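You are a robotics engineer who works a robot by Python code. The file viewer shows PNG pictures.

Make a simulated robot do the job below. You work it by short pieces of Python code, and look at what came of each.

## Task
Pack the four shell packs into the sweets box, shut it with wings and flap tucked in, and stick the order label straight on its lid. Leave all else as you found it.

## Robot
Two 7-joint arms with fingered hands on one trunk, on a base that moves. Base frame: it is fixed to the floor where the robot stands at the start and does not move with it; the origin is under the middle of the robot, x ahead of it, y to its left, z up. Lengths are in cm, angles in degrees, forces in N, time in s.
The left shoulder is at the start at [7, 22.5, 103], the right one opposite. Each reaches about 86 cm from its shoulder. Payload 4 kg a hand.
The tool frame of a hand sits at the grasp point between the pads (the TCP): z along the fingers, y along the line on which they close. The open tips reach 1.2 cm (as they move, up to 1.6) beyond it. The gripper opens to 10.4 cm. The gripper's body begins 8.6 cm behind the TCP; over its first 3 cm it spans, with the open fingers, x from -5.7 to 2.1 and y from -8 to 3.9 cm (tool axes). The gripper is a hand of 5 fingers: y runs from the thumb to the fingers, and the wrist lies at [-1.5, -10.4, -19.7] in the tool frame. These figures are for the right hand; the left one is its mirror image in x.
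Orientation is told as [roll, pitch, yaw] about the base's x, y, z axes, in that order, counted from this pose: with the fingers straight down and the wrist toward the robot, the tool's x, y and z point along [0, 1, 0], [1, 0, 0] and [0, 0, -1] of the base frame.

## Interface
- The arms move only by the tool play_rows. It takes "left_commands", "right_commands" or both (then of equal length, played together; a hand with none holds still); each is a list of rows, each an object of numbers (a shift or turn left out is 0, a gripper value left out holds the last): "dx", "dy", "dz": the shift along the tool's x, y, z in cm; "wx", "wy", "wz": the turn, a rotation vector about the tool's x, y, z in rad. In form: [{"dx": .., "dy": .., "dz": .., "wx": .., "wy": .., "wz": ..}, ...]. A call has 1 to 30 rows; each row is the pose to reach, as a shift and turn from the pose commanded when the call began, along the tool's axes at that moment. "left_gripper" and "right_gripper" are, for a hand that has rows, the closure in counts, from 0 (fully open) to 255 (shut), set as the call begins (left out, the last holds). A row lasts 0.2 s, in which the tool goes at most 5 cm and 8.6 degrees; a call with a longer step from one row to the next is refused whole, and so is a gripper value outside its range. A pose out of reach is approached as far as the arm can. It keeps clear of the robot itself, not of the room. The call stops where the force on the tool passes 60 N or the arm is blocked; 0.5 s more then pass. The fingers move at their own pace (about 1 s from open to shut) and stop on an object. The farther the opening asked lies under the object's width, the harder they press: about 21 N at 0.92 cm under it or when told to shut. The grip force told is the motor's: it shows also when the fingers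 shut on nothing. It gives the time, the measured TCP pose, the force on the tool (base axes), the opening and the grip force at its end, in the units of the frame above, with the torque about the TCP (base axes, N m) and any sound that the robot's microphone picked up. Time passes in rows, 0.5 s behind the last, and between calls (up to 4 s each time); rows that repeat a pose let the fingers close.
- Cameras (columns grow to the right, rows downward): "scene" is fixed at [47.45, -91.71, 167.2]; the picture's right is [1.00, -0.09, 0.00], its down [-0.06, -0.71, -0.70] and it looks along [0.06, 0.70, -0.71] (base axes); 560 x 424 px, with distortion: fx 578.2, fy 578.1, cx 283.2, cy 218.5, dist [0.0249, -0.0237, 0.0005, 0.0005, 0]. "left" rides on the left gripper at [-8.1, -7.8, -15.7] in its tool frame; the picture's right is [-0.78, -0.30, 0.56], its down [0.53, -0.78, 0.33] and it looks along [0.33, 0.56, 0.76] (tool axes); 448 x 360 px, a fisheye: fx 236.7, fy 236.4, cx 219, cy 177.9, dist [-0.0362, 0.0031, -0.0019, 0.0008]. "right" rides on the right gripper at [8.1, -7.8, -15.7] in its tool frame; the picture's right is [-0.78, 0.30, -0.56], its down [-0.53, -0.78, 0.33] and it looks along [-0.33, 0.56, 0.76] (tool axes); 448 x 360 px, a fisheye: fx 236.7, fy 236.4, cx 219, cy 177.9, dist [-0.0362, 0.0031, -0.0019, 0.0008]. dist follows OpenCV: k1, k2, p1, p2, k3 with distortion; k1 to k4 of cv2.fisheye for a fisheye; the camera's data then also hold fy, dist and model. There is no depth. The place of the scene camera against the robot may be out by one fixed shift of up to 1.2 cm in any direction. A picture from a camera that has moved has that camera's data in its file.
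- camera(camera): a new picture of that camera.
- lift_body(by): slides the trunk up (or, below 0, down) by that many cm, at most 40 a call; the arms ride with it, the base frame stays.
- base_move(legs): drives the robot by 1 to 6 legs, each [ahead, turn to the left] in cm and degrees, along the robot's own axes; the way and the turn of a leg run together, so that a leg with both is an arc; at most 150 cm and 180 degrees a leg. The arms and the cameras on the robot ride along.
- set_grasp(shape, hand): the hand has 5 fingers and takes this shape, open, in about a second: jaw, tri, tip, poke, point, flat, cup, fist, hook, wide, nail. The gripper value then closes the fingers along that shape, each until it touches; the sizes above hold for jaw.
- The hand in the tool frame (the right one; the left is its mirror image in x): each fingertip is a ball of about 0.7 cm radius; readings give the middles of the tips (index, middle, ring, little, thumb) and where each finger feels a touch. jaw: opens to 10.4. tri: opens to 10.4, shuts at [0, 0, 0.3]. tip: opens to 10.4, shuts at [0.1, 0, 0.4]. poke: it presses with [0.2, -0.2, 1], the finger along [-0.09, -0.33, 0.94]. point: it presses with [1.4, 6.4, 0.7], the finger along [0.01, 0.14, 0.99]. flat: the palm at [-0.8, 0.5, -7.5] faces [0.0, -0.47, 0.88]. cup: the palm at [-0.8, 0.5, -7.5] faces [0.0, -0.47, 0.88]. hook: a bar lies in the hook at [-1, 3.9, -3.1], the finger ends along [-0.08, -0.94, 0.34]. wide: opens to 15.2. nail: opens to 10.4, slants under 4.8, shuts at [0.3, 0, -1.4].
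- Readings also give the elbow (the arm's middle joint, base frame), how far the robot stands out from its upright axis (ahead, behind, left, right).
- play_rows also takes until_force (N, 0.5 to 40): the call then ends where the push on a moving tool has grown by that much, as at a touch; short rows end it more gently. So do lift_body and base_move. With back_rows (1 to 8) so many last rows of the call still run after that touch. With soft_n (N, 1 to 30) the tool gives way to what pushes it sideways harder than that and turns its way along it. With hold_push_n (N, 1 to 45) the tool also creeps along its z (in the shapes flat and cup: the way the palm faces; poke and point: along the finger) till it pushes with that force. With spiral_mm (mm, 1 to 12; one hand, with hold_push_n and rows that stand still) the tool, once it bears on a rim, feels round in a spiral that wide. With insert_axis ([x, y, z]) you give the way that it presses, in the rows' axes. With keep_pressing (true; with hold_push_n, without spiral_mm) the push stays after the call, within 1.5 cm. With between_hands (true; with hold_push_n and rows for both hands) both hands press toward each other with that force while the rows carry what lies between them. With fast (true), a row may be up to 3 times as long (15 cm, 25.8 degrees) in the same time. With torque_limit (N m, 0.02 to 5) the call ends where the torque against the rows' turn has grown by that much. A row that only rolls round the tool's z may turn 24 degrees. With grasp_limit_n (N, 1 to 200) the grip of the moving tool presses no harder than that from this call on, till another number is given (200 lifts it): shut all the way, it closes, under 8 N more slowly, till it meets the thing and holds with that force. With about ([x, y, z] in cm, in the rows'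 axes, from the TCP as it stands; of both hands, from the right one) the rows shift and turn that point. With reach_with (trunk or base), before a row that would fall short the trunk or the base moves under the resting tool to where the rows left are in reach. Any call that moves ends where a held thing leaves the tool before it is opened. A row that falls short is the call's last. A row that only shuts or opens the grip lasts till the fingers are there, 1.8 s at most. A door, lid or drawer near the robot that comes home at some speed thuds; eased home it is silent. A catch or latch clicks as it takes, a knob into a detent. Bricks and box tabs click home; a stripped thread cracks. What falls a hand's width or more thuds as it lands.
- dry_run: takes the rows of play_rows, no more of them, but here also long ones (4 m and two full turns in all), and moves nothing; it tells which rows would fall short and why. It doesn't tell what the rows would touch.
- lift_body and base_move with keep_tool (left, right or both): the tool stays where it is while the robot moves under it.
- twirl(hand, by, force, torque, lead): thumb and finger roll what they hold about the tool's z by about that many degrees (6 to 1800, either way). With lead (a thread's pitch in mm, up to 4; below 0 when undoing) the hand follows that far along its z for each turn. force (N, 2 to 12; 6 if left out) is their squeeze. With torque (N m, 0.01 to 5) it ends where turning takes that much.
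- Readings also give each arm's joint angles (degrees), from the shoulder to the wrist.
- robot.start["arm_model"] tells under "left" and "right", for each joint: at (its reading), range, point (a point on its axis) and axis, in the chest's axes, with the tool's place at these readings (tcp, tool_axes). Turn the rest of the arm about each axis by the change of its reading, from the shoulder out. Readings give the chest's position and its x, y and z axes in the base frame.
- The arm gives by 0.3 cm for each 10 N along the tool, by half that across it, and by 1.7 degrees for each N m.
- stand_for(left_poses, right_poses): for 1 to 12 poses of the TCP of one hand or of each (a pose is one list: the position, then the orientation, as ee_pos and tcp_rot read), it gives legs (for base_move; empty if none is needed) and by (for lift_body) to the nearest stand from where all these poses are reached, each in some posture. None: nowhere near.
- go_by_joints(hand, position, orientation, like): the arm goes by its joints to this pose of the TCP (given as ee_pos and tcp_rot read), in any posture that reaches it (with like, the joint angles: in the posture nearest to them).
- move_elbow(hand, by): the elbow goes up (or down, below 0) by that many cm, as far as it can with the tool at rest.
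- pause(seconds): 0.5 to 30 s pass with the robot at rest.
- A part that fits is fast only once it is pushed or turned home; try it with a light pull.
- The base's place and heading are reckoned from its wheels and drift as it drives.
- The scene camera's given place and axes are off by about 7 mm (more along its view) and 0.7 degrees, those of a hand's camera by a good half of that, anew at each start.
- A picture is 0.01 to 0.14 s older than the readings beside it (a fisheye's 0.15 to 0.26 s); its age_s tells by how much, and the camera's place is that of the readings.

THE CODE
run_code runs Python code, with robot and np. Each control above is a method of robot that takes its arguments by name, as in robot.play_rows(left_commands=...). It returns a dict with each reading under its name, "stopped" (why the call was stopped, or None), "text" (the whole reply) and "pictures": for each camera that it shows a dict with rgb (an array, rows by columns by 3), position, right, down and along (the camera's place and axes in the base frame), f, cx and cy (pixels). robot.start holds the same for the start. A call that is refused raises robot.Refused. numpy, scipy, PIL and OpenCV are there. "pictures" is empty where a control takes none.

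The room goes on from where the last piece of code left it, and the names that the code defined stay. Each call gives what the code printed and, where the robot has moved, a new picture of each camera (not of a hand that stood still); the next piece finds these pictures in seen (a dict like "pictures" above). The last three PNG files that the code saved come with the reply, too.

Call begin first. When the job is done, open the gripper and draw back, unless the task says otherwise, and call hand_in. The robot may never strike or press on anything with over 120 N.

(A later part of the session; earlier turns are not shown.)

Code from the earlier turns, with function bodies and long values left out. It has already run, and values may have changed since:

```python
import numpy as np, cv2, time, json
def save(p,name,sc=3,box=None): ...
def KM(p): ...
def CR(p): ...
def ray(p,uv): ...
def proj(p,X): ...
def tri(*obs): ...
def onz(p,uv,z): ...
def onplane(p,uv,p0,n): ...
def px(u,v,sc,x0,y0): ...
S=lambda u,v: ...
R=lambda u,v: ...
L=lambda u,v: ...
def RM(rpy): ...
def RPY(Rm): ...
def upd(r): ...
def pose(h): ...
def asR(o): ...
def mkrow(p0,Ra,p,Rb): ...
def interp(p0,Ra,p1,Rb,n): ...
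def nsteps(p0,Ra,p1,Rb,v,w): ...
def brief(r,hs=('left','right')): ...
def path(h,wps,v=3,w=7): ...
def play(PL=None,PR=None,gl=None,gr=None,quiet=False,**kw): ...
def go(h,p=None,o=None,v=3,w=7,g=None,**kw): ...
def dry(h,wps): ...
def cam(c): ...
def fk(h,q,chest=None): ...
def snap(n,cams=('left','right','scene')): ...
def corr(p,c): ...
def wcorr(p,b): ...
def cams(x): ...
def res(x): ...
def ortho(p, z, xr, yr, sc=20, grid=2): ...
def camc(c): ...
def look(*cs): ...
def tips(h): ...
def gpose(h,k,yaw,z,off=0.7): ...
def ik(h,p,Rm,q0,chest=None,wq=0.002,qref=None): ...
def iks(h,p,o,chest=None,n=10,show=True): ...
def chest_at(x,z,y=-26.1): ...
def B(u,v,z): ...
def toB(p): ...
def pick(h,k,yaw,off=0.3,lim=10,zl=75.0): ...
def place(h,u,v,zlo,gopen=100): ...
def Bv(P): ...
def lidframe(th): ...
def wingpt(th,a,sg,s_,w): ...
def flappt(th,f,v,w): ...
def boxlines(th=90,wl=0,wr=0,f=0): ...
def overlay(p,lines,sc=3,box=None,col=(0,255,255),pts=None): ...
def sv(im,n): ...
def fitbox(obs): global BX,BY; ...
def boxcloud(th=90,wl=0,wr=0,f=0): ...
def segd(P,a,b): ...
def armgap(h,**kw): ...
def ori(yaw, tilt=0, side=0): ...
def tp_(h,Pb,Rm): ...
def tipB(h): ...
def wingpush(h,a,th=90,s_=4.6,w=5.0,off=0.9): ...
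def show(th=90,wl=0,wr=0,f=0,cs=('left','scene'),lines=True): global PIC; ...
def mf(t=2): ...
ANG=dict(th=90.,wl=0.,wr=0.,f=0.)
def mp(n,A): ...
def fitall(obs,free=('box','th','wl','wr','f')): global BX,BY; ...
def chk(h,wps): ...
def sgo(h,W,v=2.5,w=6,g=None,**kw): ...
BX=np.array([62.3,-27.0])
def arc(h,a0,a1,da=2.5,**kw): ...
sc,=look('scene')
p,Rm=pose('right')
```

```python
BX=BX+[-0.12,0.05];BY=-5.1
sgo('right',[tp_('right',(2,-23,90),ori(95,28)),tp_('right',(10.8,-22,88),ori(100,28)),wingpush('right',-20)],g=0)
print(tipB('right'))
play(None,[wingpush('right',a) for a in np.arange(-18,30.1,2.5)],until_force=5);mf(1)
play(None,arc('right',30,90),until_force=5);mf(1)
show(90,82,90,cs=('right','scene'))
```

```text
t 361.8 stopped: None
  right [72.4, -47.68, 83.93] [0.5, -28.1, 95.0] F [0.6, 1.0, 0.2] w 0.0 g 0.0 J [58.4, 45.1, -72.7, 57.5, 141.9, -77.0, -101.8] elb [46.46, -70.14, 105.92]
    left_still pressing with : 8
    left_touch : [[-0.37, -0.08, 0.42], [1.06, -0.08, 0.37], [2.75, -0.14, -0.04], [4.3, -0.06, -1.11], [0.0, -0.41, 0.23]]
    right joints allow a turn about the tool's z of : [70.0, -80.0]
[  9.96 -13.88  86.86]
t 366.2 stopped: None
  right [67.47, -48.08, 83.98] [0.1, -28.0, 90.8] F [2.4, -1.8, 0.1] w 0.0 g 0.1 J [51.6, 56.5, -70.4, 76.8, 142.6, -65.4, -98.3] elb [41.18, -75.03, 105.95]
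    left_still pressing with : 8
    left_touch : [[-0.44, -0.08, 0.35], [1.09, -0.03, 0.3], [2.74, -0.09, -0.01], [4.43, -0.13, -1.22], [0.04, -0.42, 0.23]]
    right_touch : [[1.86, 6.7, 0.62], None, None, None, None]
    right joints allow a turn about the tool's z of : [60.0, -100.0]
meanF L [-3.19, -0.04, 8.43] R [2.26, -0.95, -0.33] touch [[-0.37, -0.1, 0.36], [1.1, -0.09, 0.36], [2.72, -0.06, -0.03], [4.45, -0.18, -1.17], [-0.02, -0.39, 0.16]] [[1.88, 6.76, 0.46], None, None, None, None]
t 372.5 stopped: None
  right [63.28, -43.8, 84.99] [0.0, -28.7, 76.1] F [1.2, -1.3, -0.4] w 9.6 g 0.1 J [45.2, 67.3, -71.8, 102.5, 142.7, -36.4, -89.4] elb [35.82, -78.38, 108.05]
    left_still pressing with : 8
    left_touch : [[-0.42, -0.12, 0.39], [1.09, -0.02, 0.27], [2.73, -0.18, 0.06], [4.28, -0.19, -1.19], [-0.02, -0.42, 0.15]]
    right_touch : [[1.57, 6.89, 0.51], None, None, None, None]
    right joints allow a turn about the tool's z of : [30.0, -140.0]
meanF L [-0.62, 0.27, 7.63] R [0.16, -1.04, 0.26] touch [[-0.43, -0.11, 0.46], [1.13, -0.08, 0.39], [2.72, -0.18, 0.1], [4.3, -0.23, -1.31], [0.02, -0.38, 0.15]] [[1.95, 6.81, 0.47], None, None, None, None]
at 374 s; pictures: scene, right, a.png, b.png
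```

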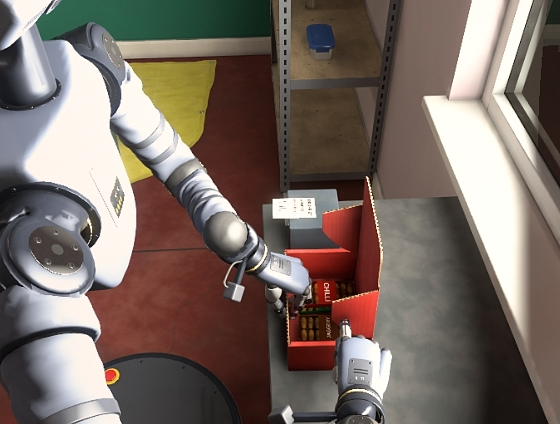

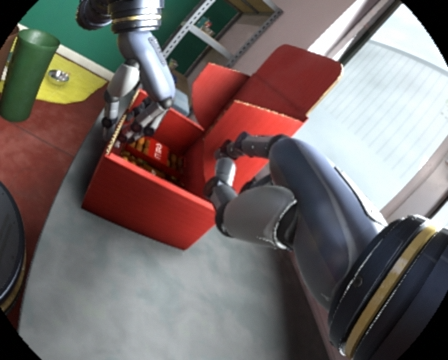

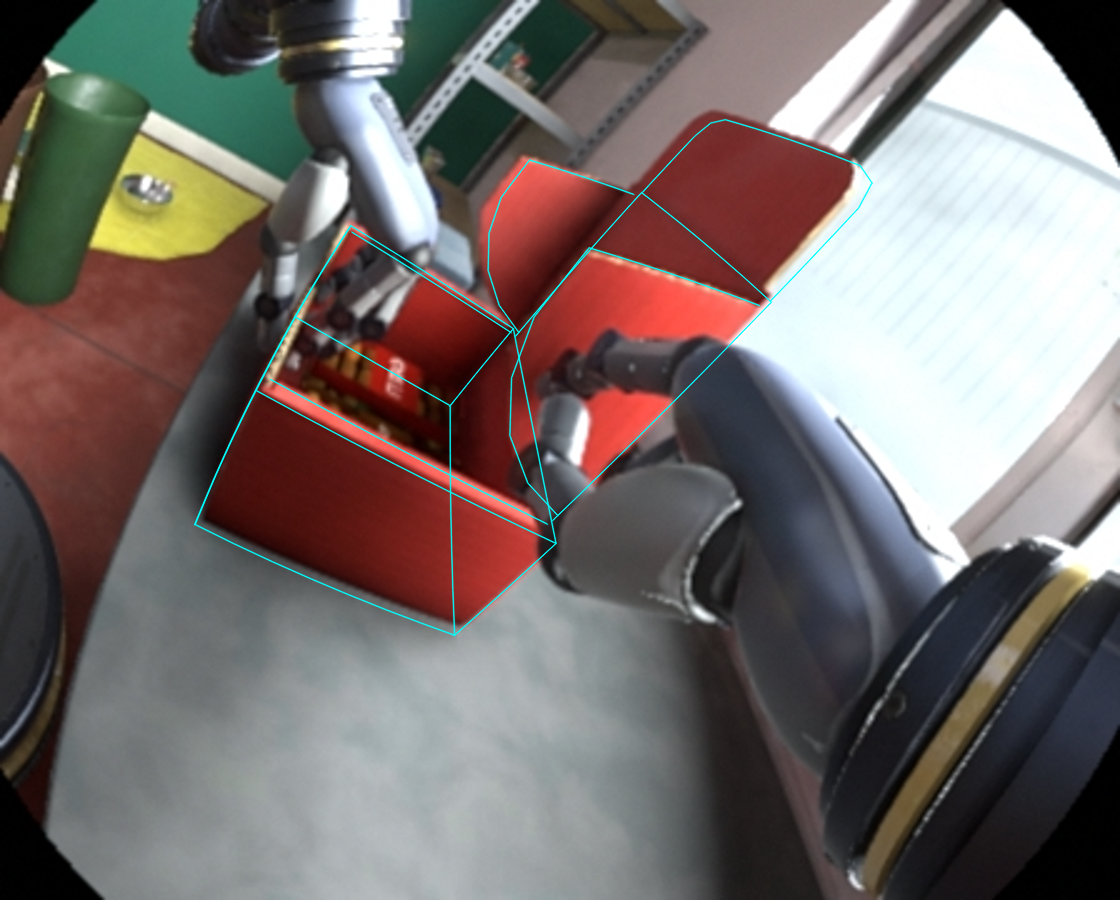

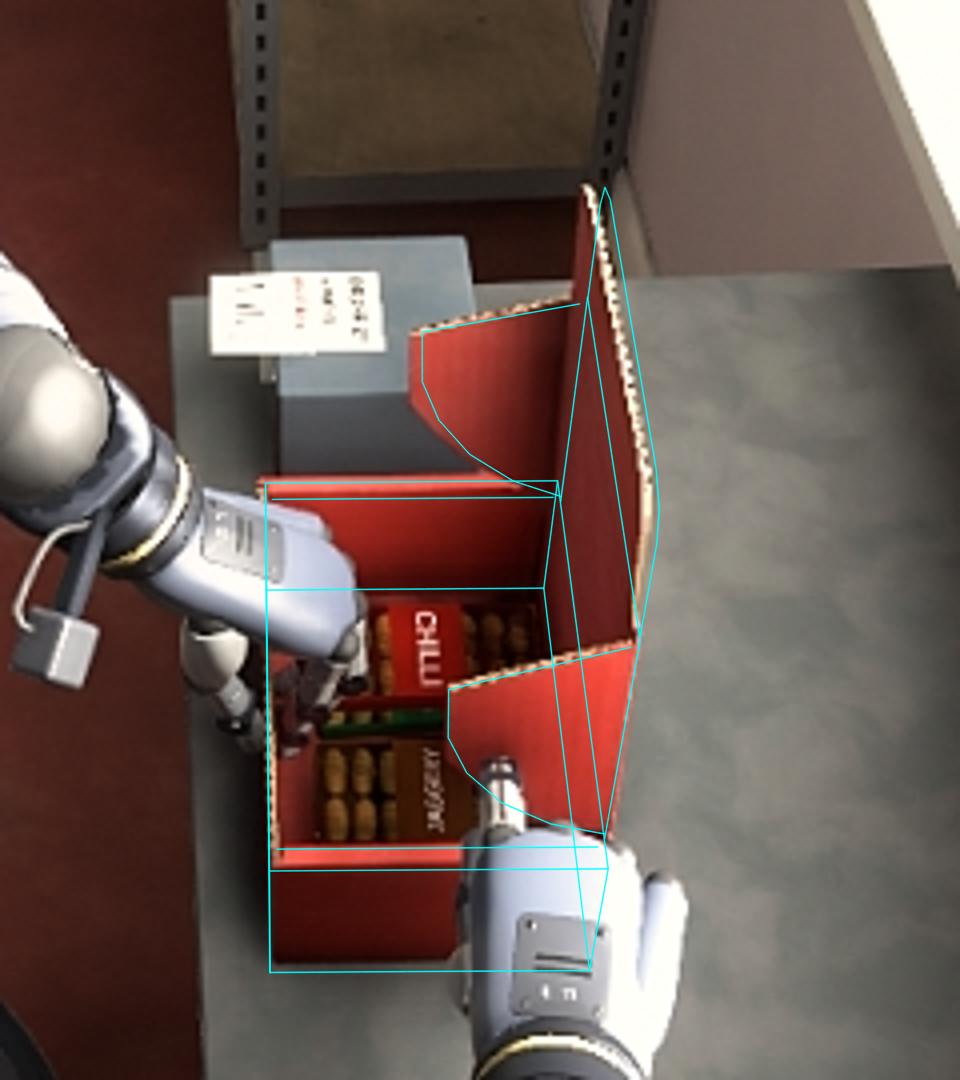

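```python
play(None,arc('right',90,119),until_force=5);mf(1)
play(None,arc('right',119,60,da=5))
sgo('right',[tp_('right',(2,-19,89),ori(85,28))])
show(92,82,84,cs=('right','scene'))
```

```text
t 376.8 stopped: None
  right [62.38, -41.36, 85.67] [-0.2, -27.8, 64.9] F [-1.7, -1.5, -0.1] w 9.6 g 0.1 J [48.0, 70.2, -78.8, 114.1, 132.4, -16.2, -74.2] elb [35.37, -78.93, 109.78]
    left_still pressing with : 8
    left_touch : [[-0.38, -0.08, 0.45], [1.09, -0.09, 0.31], [2.78, -0.27, -0.05], [4.26, -0.2, -1.19], [0.02, -0.41, 0.16]]
    right_touch : [[0.92, 6.89, 0.51], None, None, None, None]
    right joints allow a turn about the tool's z of : [10.0, -180.0]
meanF L [-0.3, 0.08, 7.79] R [-0.22, -1.9, -0.6] touch [[-0.33, -0.16, 0.42], [1.08, -0.12, 0.26], [2.84, -0.22, 0.03], [4.4, -0.22, -1.27], [-0.05, -0.41, 0.16]] [[0.99, 6.97, 0.48], None, None, None, None]
t 380.5 stopped: None
  right [65.22, -46.4, 84.73] [-0.1, -27.8, 86.9] F [-0.3, 0.9, 0.5] w 9.59 g 0.0 J [48.7, 61.4, -70.3, 88.1, 142.5, -55.6, -94.9] elb [38.68, -76.44, 107.39]
    left_still pressing with : 8
    left_touch : [[-0.42, -0.12, 0.36], [1.09, -0.14, 0.26], [2.69, -0.14, 0.08], [4.41, -0.22, -1.13], [0.03, -0.38, 0.21]]
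    right joints allow a turn about the tool's z of : [50.0, -120.0]
t 381.5 stopped: None
  right [62.63, -52.24, 85.93] [0.1, -28.1, 79.7] F [0.4, -0.8, -0.5] w 9.59 g 0.0 J [41.8, 72.9, -66.0, 93.7, 149.2, -53.1, -98.8] elb [33.71, -79.72, 110.34]
    left_still pressing with : 8
    left_touch : [[-0.29, -0.07, 0.33], [1.06, -0.1, 0.28], [2.7, -0.17, 0.04], [4.28, -0.17, -1.23], [0.08, -0.41, 0.22]]
    right joints allow a turn about the tool's z of : [50.0, -120.0]
at 382 s; pictures: scene, right, a.png, b.png
```

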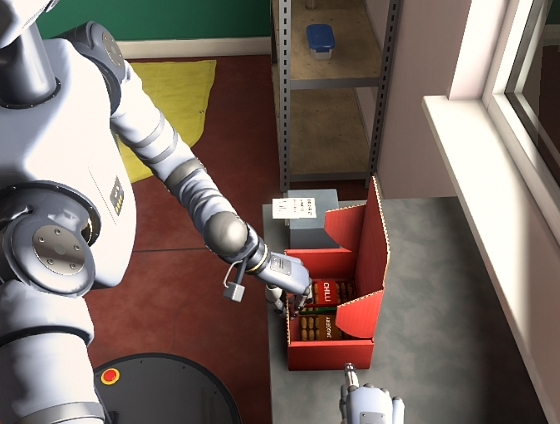

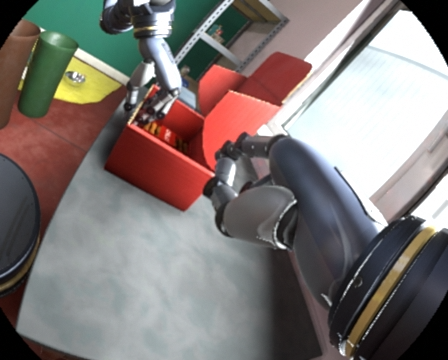

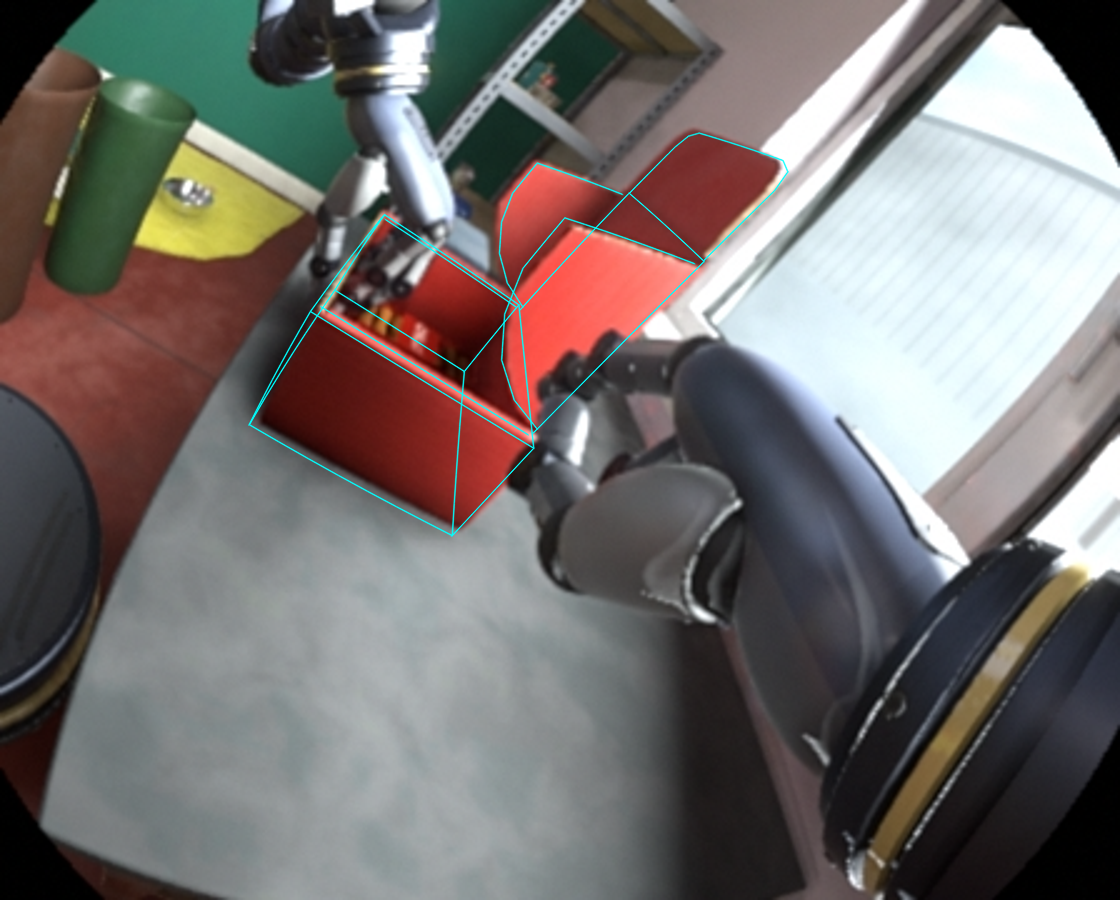

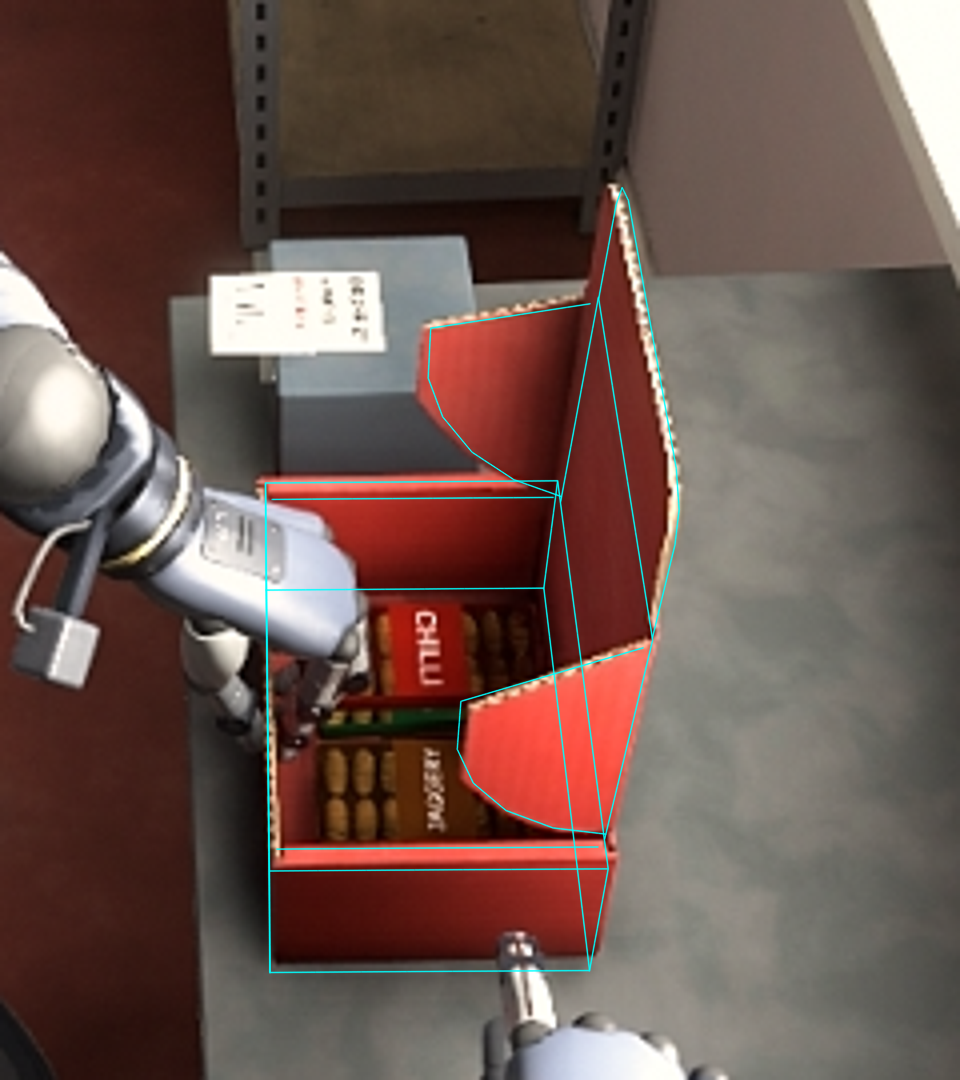

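```python
fitall({'scene':dict(FLt=(257,481),FRt=(276,866),BRt=(616,858),FRb=(275,960),BRb=(598,958),wL=(424,327),wR=(469,707),lR=(654,636)),'right':dict(wR=(571,226),wL=(536,163),FRt=(313,313))})
sgo('right',[wingpush('right',65,s_=5.2)],v=1.5)
play(None,arc('right',65,127),until_force=5);mf(1)
play(None,arc('right',127,70,da=5))
sgo('right',[tp_('right',(0,-21,90),ori(80,28))])
p,Rm=pose('left');play([(p,Rm)]*4,gl=185)
sgo('left',[(p+[0,0,7],Rm),(B(-9.5,0,87),ori(-50)),(B(-10,14,88),ori(-70)),(B(-5,26,92),ori(-80))])
upd(robot.set_grasp(shape='point',hand='left'))
show(**ANG,cs=('left','right','scene'))
```

```text
box [ 61.92 -27.36  -3.96] {'th': np.float64(91.8), 'wl': np.float64(84.0), 'wr': np.float64(78.5), 'f': np.float64(0.0)} res [ 1.2 -0.2 -0.1  0.3 -0.7  0.3  0.2  1.4 -0.8 -0.1  0.4  0.1  0.2  0.5  0.5 -1.4 -0.2 -0.8 -0.6 -0.7  0.9 -0.2]
t 383.4 stopped: None
  right [65.22, -45.8, 84.55] [0.1, -28.2, 86.2] F [0.9, 0.1, -0.2] w 9.59 g 0.0 J [47.7, 61.3, -69.6, 89.0, 142.1, -54.2, -94.1] elb [38.78, -76.68, 106.88]
    left_still pressing with : 8
    left_touch : [[-0.53, -0.07, 0.42], [1.12, -0.07, 0.36], [2.73, -0.19, 0.04], [4.33, -0.22, -1.21], [-0.01, -0.37, 0.18]]
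    right joints allow a turn about the tool's z of : [50.0, -120.0]
t 388.7 stopped: None
  right [62.63, -40.39, 85.95] [-0.2, -28.0, 63.6] F [0.0, -1.5, -1.5] w 0.03 g 0.0 J [51.4, 69.1, -82.6, 115.1, 127.8, -12.9, -68.2] elb [36.29, -78.83, 109.64]
    left_still pressing with : 8
    left_touch : [[-0.57, -0.14, 0.37], [1.13, -0.09, 0.37], [2.67, -0.16, 0.02], [4.18, -0.19, -1.19], [-0.04, -0.38, 0.22]]
    right_touch : [[1.16, 6.96, 0.54], None, None, None, None]
    right joints allow a turn about the tool's z of : [10.0, -240.0]
meanF L [0.69, 0.5, 7.24] R [-0.62, -0.8, 0.06] touch [[-0.55, -0.1, 0.41], [1.06, -0.1, 0.24], [2.67, -0.23, 0.02], [4.33, -0.29, -1.25], [-0.01, -0.54, 0.23]] [[1.04, 6.91, 0.59], None, None, None, None]
t 392.2 stopped: None
  right [64.87, -45.27, 84.55] [-0.3, -28.3, 84.0] F [1.1, -0.6, 1.1] w 0.01 g 0.1 J [47.5, 62.6, -70.5, 92.0, 142.6, -50.0, -93.4] elb [38.1, -77.01, 107.14]
    left_still pressing with : 8
    left_touch : [[-0.62, -0.12, 0.42], [1.08, -0.07, 0.25], [2.68, -0.2, 0.03], [4.33, -0.3, -1.23], [-0.02, -0.44, 0.21]]
    right joints allow a turn about the tool's z of : [40.0, -120.0]
t 393.7 stopped: None
  right [60.62, -53.9, 87.11] [0.3, -27.7, 76.3] F [-0.6, 0.0, -0.5] w 0.01 g 0.1 J [38.9, 79.5, -65.0, 99.3, 152.8, -49.7, -99.8] elb [31.13, -80.99, 112.73]
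    left_still pressing with : 8
    left_touch : [[-0.48, -0.14, 0.36], [1.1, -0.13, 0.29], [2.73, -0.23, 0.0], [4.28, -0.27, -1.16], [-0.04, -0.42, 0.19]]
    right joints allow a turn about the tool's z of : [40.0, -130.0]
t 395.6 stopped: None
  left [54.93, -28.69, 78.58] [-0.2, 0.2, -5.0] F [0.8, -0.3, -1.5] w 2.78 g 0.1 J [20.4, 12.2, -66.2, 118.2, -8.6, -96.8, 59.9] elb [35.85, 1.76, 87.56]
    left_mean force : [0.24, 0.08, 1.84]
    right_mean force : [-0.12, -0.01, -0.1]
    left joints allow a turn about the tool's z of : [260.0, -40.0]
t 400.9 stopped: None
  left [58.54, -0.86, 91.98] [0.4, -0.5, -83.9] F [0.4, 1.5, -0.1] w 2.78 g 0.0 J [34.7, 66.2, -35.6, 114.5, 100.7, -74.0, -49.9] elb [32.86, 26.1, 107.24]
    left joints allow a turn about the tool's z of : [150.0, -120.0]
at 403 s; pictures: scene, right, left, a.png, b.png, c.png
```

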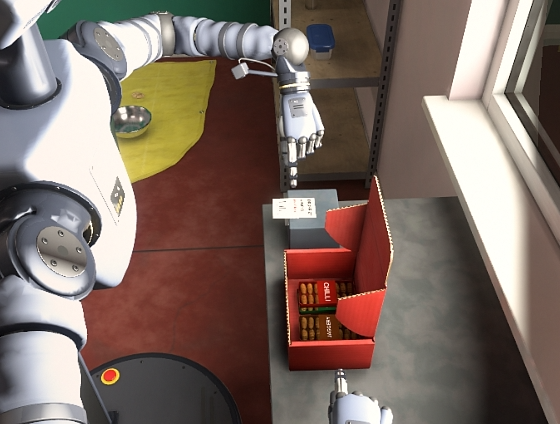

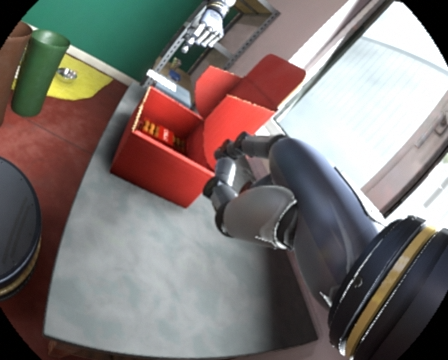

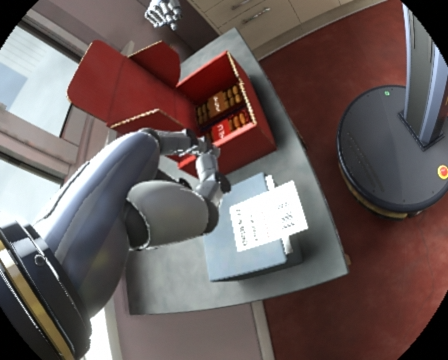

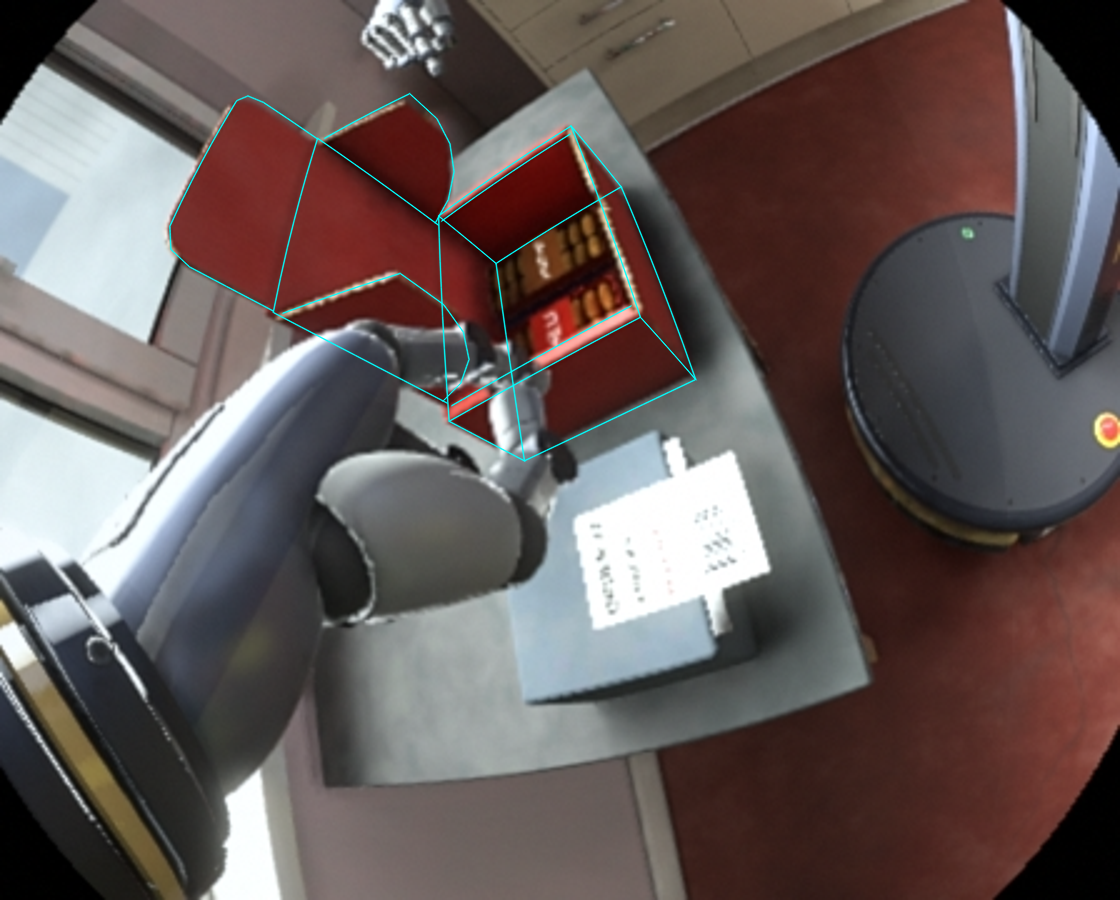

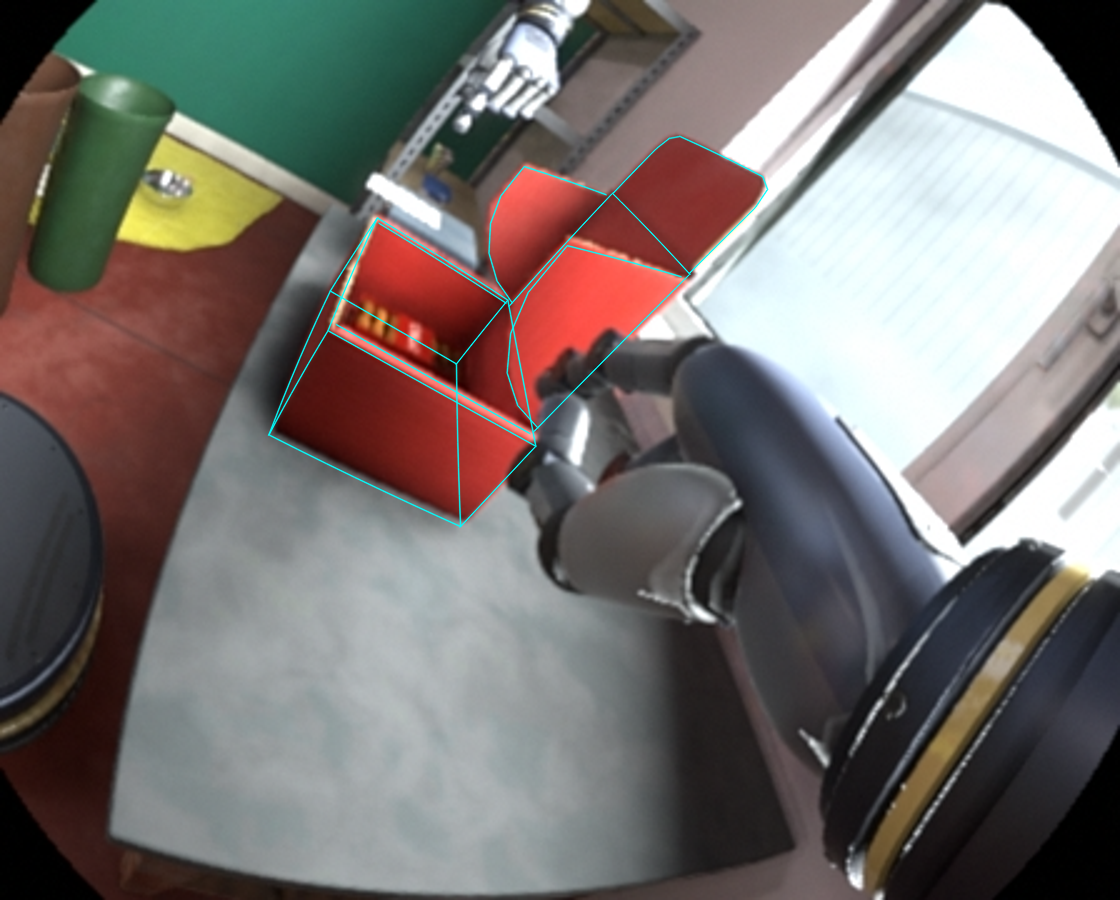

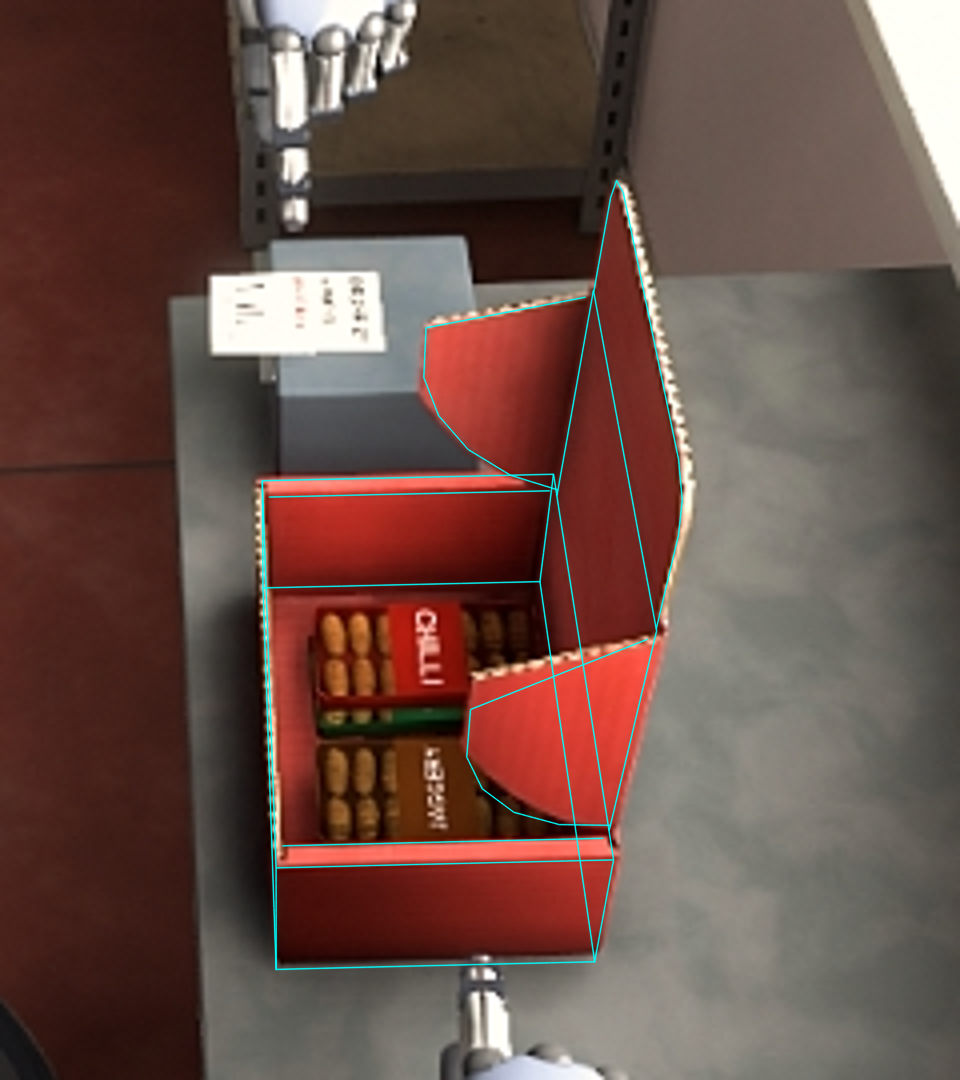

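```python
fitall({'scene':dict(FLt=(257,481),FRt=(276,866),BRt=(619,858),FRb=(277,960),BRb=(600,958),wL=(426,323),wR=(472,678),lR=(664,632)),'right':dict(wR=(572,238),wL=(524,166),FRt=(330,330)),'left':dict(wL=(398,272),wR=(405,102),FLt=(638,315),FRt=(571,126))})
def lidpt(th,s_,v,off):  # off>0: outside
    o,es,en=lidframe(th);return o+es*s_-en*off+[0,v,0]
def flapP(th,f,v,w,off=0.88):
    o,es,en=lidframe(th);fr=np.radians(f);return flappt(th,f,v,w)+(es*np.sin(fr)-en*np.cos(fr))*off
th=ANG['th']
WR=[tp_('right',(-10,-18,92),ori(55,45)),tp_('right',(-8,2,94.3),ori(20,68)),tp_('right',lidpt(th,12.1,4,-3),ori(10,68))]
WL=[tp_('left',(2,20,104),ori(-90,28)),tp_('left',(11.5,16,103),ori(-100,28)),tp_('left',flapP(th,0,4.5,6.0,2.5),ori(-100,28))]
print(chk('right',WR),chk('left',WL))
```

```text
box [ 61.94 -27.32  -3.35] {'th': np.float64(93.0), 'wl': np.float64(84.5), 'wr': np.float64(88.6), 'f': np.float64(0.0)} res [ 0.7 -0.   0.7  0.5 -0.8 -0.3  0.4  1.5 -0.6 -0.7  0.6  0.6  0.1  0.4  0.5 -1.1 -1.8 -0.2  0.8 -0.1 -0.2  0.6 -0.8  0.3  0.1 -0.6  1.3  0.2 -0.7
  0.1]
right hand would fall short: row 2, 3 (row 2: the arm would meet the robot's body; short by 1.5 cm and 3.0 degrees; another posture of the arm reaches the last pose; with reach_with the robot looks for a place from which the rows are in reach)
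right fingertips at the last pose, as now bent (base frame): [[67.0, -23.6, 94.4], [59.3, -27.0, 90.1], [59.0, -28.5, 90.0], [58.8, -29.7, 90.1], [63.3, -23.7, 92.5]]
False True
at 403 s; pictures: scene
```

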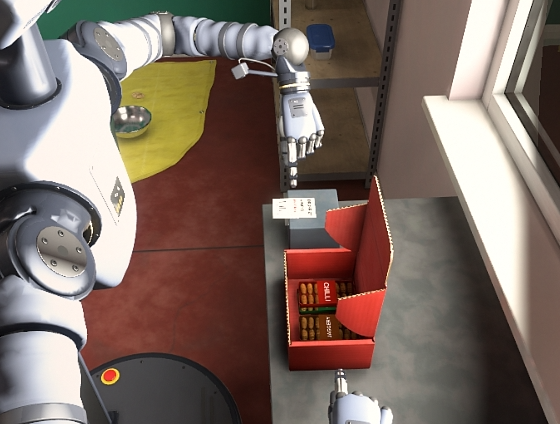

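```python
WR=[tp_('right',(-4.5,-18,93),ori(62,45)),tp_('right',(-4,3,94.3),ori(48,58)),tp_('right',lidpt(th,12.1,4,-3),ori(18,68))]
sgo('right',WR,g=0)
sgo('left',WL,g=0)
print(tipB('left'),tipB('right'))
show(**ANG,cs=('left','right','scene'))
```

```text
right hand would fall short: row 3 (row 3: the arm would meet the robot's body; short by 1.9 cm and 7.0 degrees; another posture of the arm reaches the last pose; with reach_with the robot looks for a place from which the rows are in reach)
right fingertips at the last pose, as now bent (base frame): [[67.0, -23.6, 94.4], [59.9, -28.0, 90.1], [59.8, -29.6, 90.0], [59.7, -30.8, 90.1], [63.3, -24.2, 92.5]]
Traceback (most recent call last):
  File "code62", line 3, in <module>
    sgo('right',WR,g=0)
    ~~~^^^^^^^^^^^^^^^^
  File "code50", line 8, in sgo
    if not chk(h,W): raise Exception('not in reach')
                     ^^^^^^^^^^^^^^^^^^^^^^^^^^^^^^^
Exception: not in reach
at 403 s; pictures: scene
```

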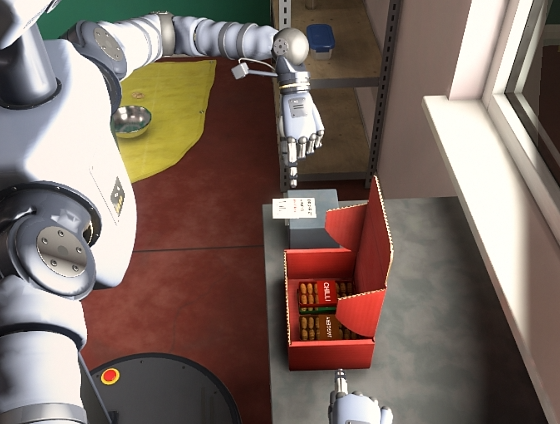

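```python
for yaw,tl,v in [(28,68,5),(28,60,5),(22,60,4),(35,65,6),(25,55,4)]:
    WR=[tp_('right',(-4.5,-18,93),ori(62,45)),tp_('right',(-4,3,94.3),ori(48,58)),tp_('right',lidpt(th,12.1,v,-3),ori(yaw,tl)),tp_('right',lidpt(th,12.1,v,-0.5),ori(yaw,tl))]
    print(yaw,tl,v,chk('right',WR))
p,Rm=tp_('right',lidpt(th,12.1,4,-3),ori(18,68));iks('right',p,Rm,n=4);
```

```text
28 68 5 True
28 60 5 True
22 60 4 True
35 65 6 True
25 55 4 True
   [  -4.   16.  -48.  109. -101.  -37.  103.] margin 35 elbow [ 24. -57.  86.]
   [ 39.  29. -98. 109. 108.  80. -74.] margin 35 elbow [ 43. -63.  95.]
   [-13.   5. -35. 109.  60.  23. -67.] margin 28 elbow [ 19. -51.  86.]
   [-20.  -6. -24. 109.  16.  14. -30.] margin 17 elbow [ 15. -44.  87.]
at 403 s; pictures: scene
```

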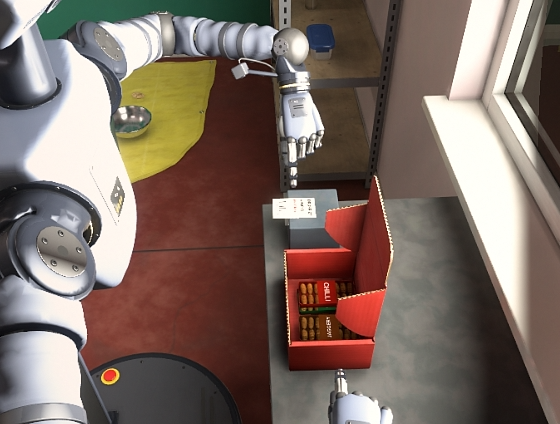

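```python
OS=ori(27,65)
WR=[tp_('right',(-4.5,-18,93),ori(62,45)),tp_('right',(-4,3,94.3),ori(48,58)),tp_('right',lidpt(th,12.1,5,-2.5),OS)]
sgo('right',WR,g=0)
WL=[tp_('left',(2,20,104),ori(-90,28)),tp_('left',(11.8,16,103),ori(-100,28)),tp_('left',flapP(th,0,5,6.0,2.5),ori(-100,28))]
sgo('left',WL,g=0)
print(tipB('left'),tipB('right'))
show(**ANG,cs=('left','right','scene'))
```

```text
t 407.6 stopped: None
  right [65.57, -25.07, 88.81] [-0.2, -65.2, 23.9] F [-0.6, 0.1, -1.3] w 0.01 g 0.0 J [-17.3, -3.6, -21.5, 111.3, 136.8, -6.9, -145.8] elb [16.94, -46.0, 86.0]
    right joints allow a turn about the tool's z of : [0.0, -130.0]
t 411.2 stopped: None
  left [75.6, -17.97, 99.07] [-0.4, -27.7, -103.2] F [-0.1, 0.3, -0.4] w 0.0 g 0.2 J [62.9, 21.2, -40.8, 57.3, 111.2, -92.2, -74.8] elb [51.88, 7.59, 105.58]
    left joints allow a turn about the tool's z of : [40.0, -240.0]
[ 10.86   4.83 102.03] [ 5.22  5.03 94.5 ]
at 412 s; pictures: scene, right, left, a.png, b.png, c.png
```

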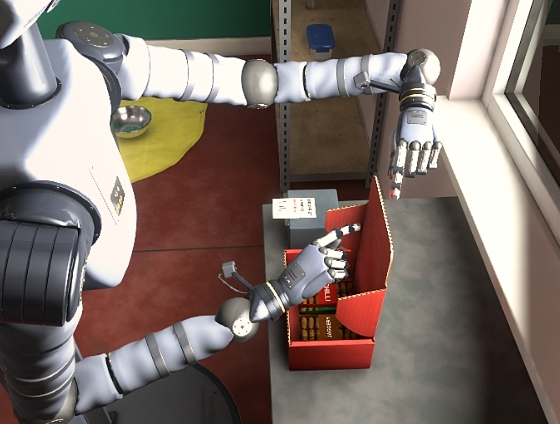

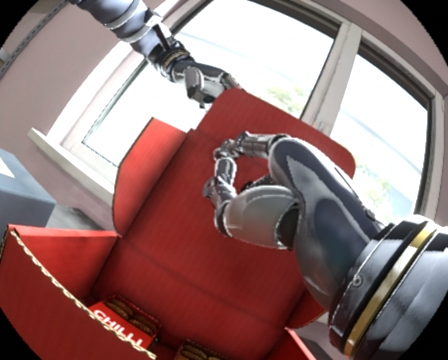

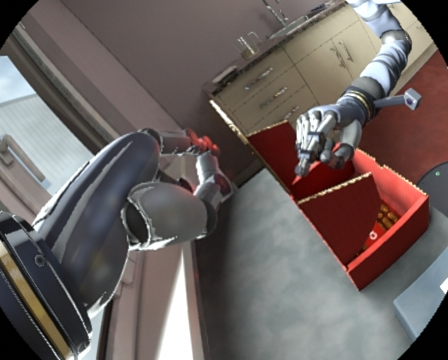

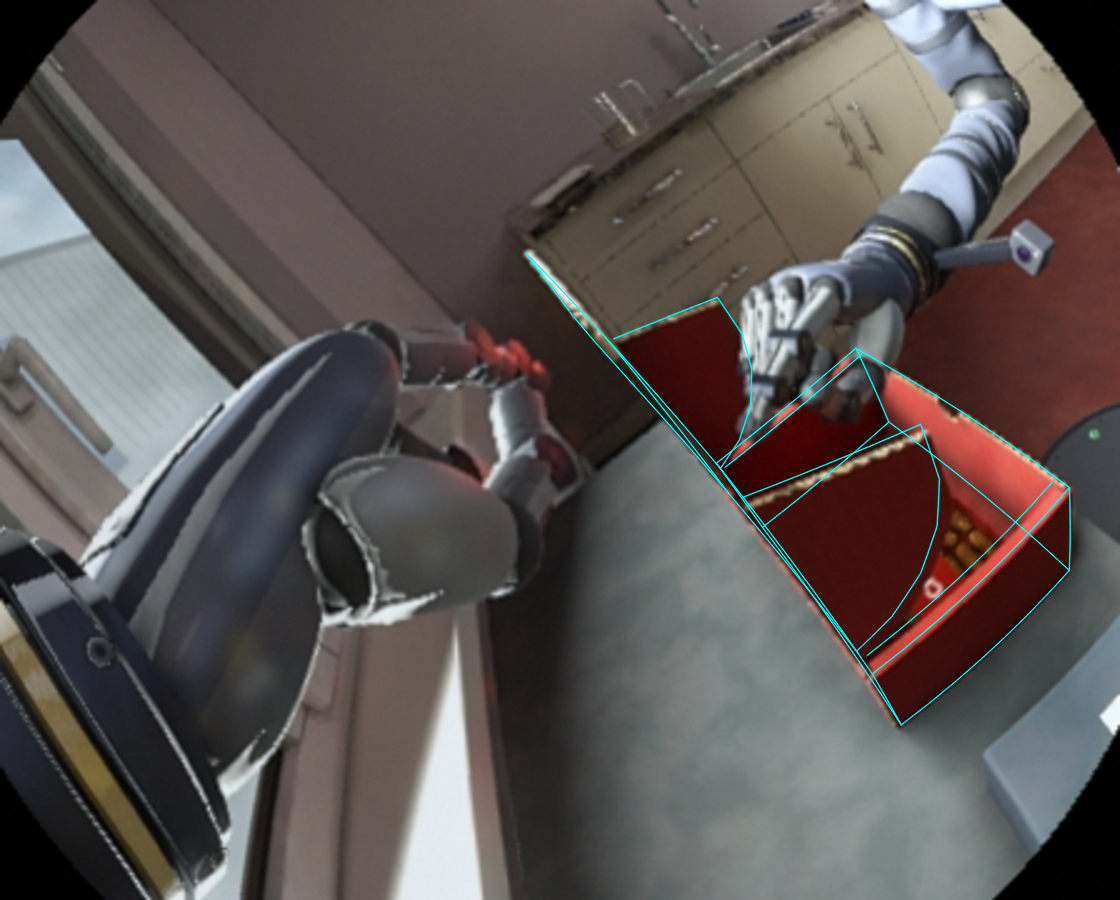

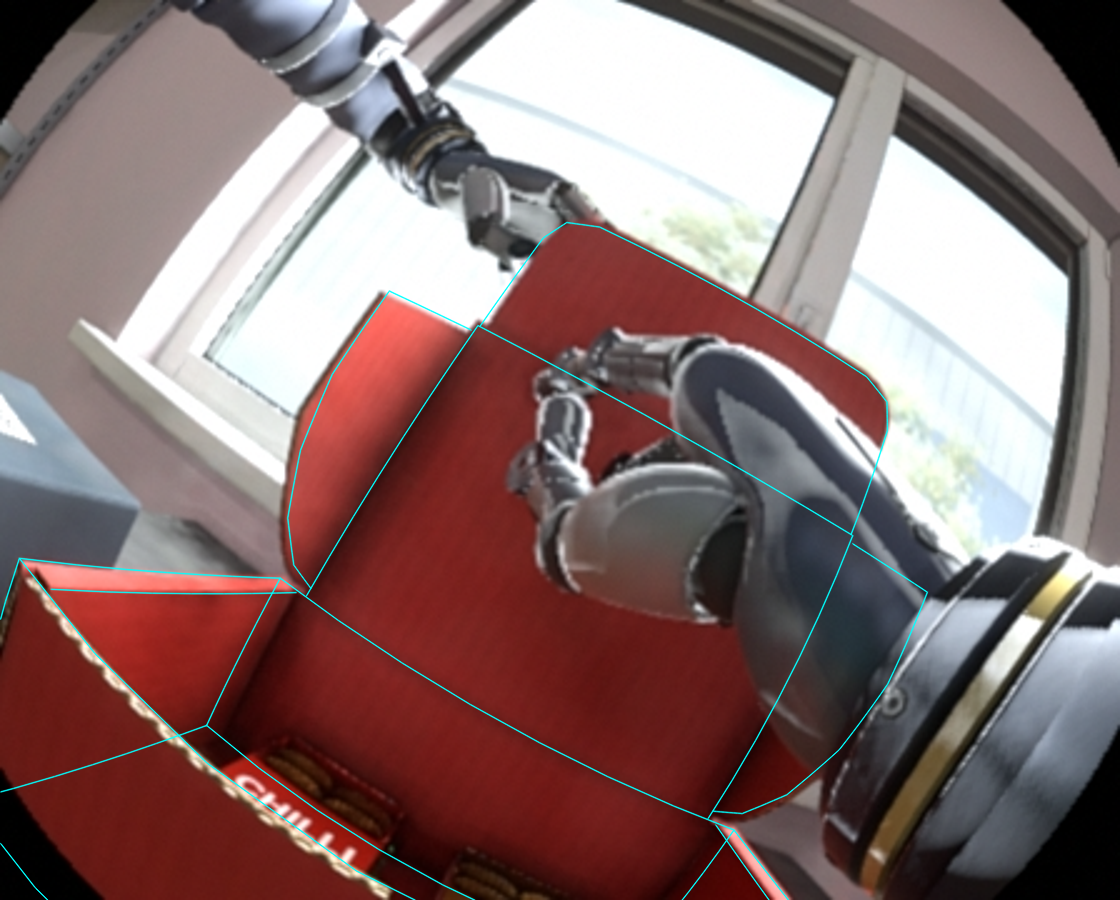

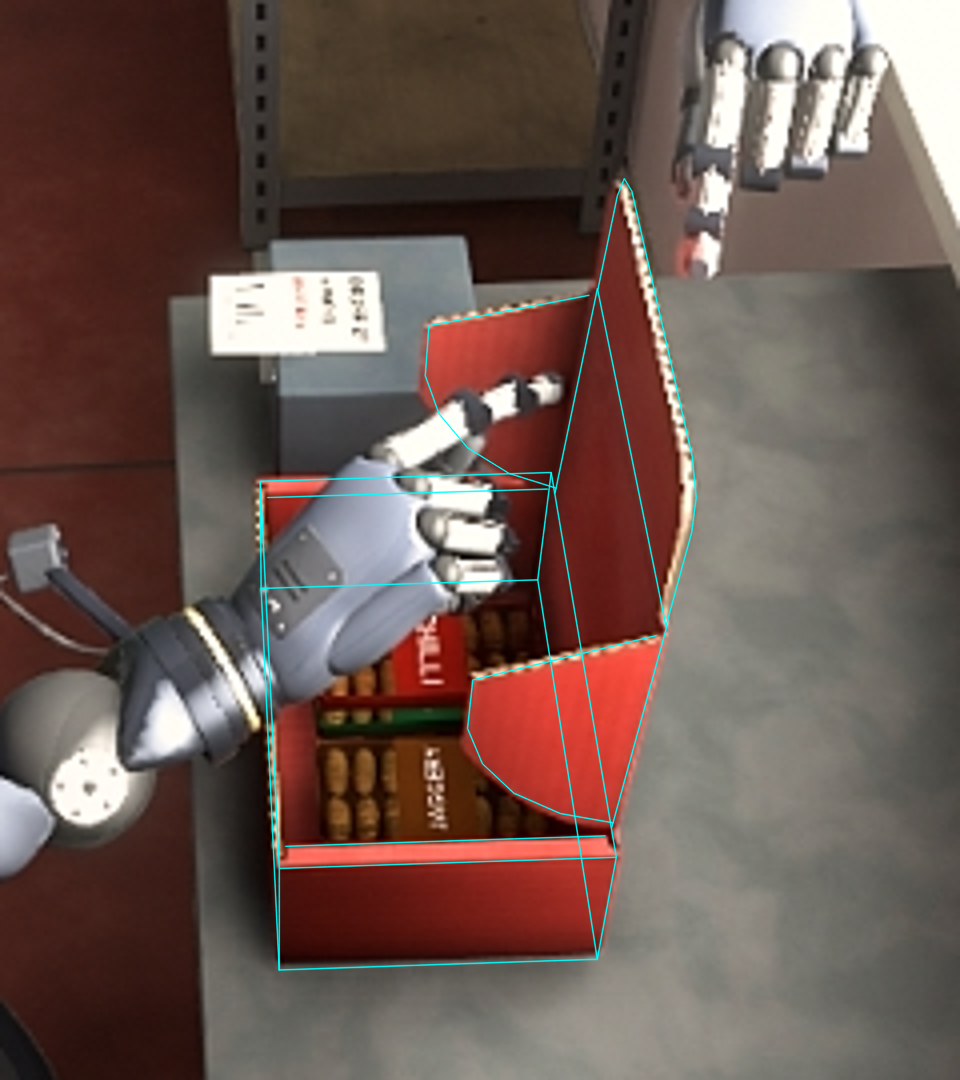

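```python
sgo('right',[tp_('right',lidpt(91.5,12.3,5,-0.85),OS)],v=0.5)
def flaparc(f0,f1,th=91,df=2.5,w=6.0,v=5):
    return [tp_('left',flapP(th,f,v,w),ori(np.interp(f,[0,60],[-100,-90]),28)) for f in np.linspace(f0,f1,int(abs(f1-f0)/df)+1)]
play(flaparc(-20,40),until_force=7);mf(1)
show(91,84,89,40,cs=('left','scene'))
```

```text
t 412.9 stopped: None
  right [67.2, -25.04, 89.04] [-0.2, -65.2, 23.9] F [0.5, 0.2, -0.8] w 0.01 g 0.0 J [-14.1, -3.1, -21.5, 109.6, 136.7, -5.6, -144.1] elb [18.41, -46.52, 85.87]
    right joints allow a turn about the tool's z of : [0.0, -130.0]
t 418.4 stopped: None
  left [68.7, -17.05, 98.52] [0.3, -28.3, -96.6] F [2.9, 0.8, 1.2] w 0.0 g 0.0 J [49.6, 34.3, -37.7, 87.1, 112.0, -79.3, -61.4] elb [45.67, 14.29, 101.16]
    left_touch : [[-1.85, 6.22, 0.24], None, None, None, None]
    right_touch : [[1.02, 6.87, 0.43], None, None, None, None]
    left joints allow a turn about the tool's z of : [120.0, -210.0]
meanF L [3.36, 0.43, 1.08] R [-3.82, -0.77, -1.98] touch [[-1.81, 6.19, 0.21], None, None, None, None] [[1.11, 6.93, 0.53], None, None, None, None]
at 420 s; pictures: scene, right, left, a.png, b.png
```

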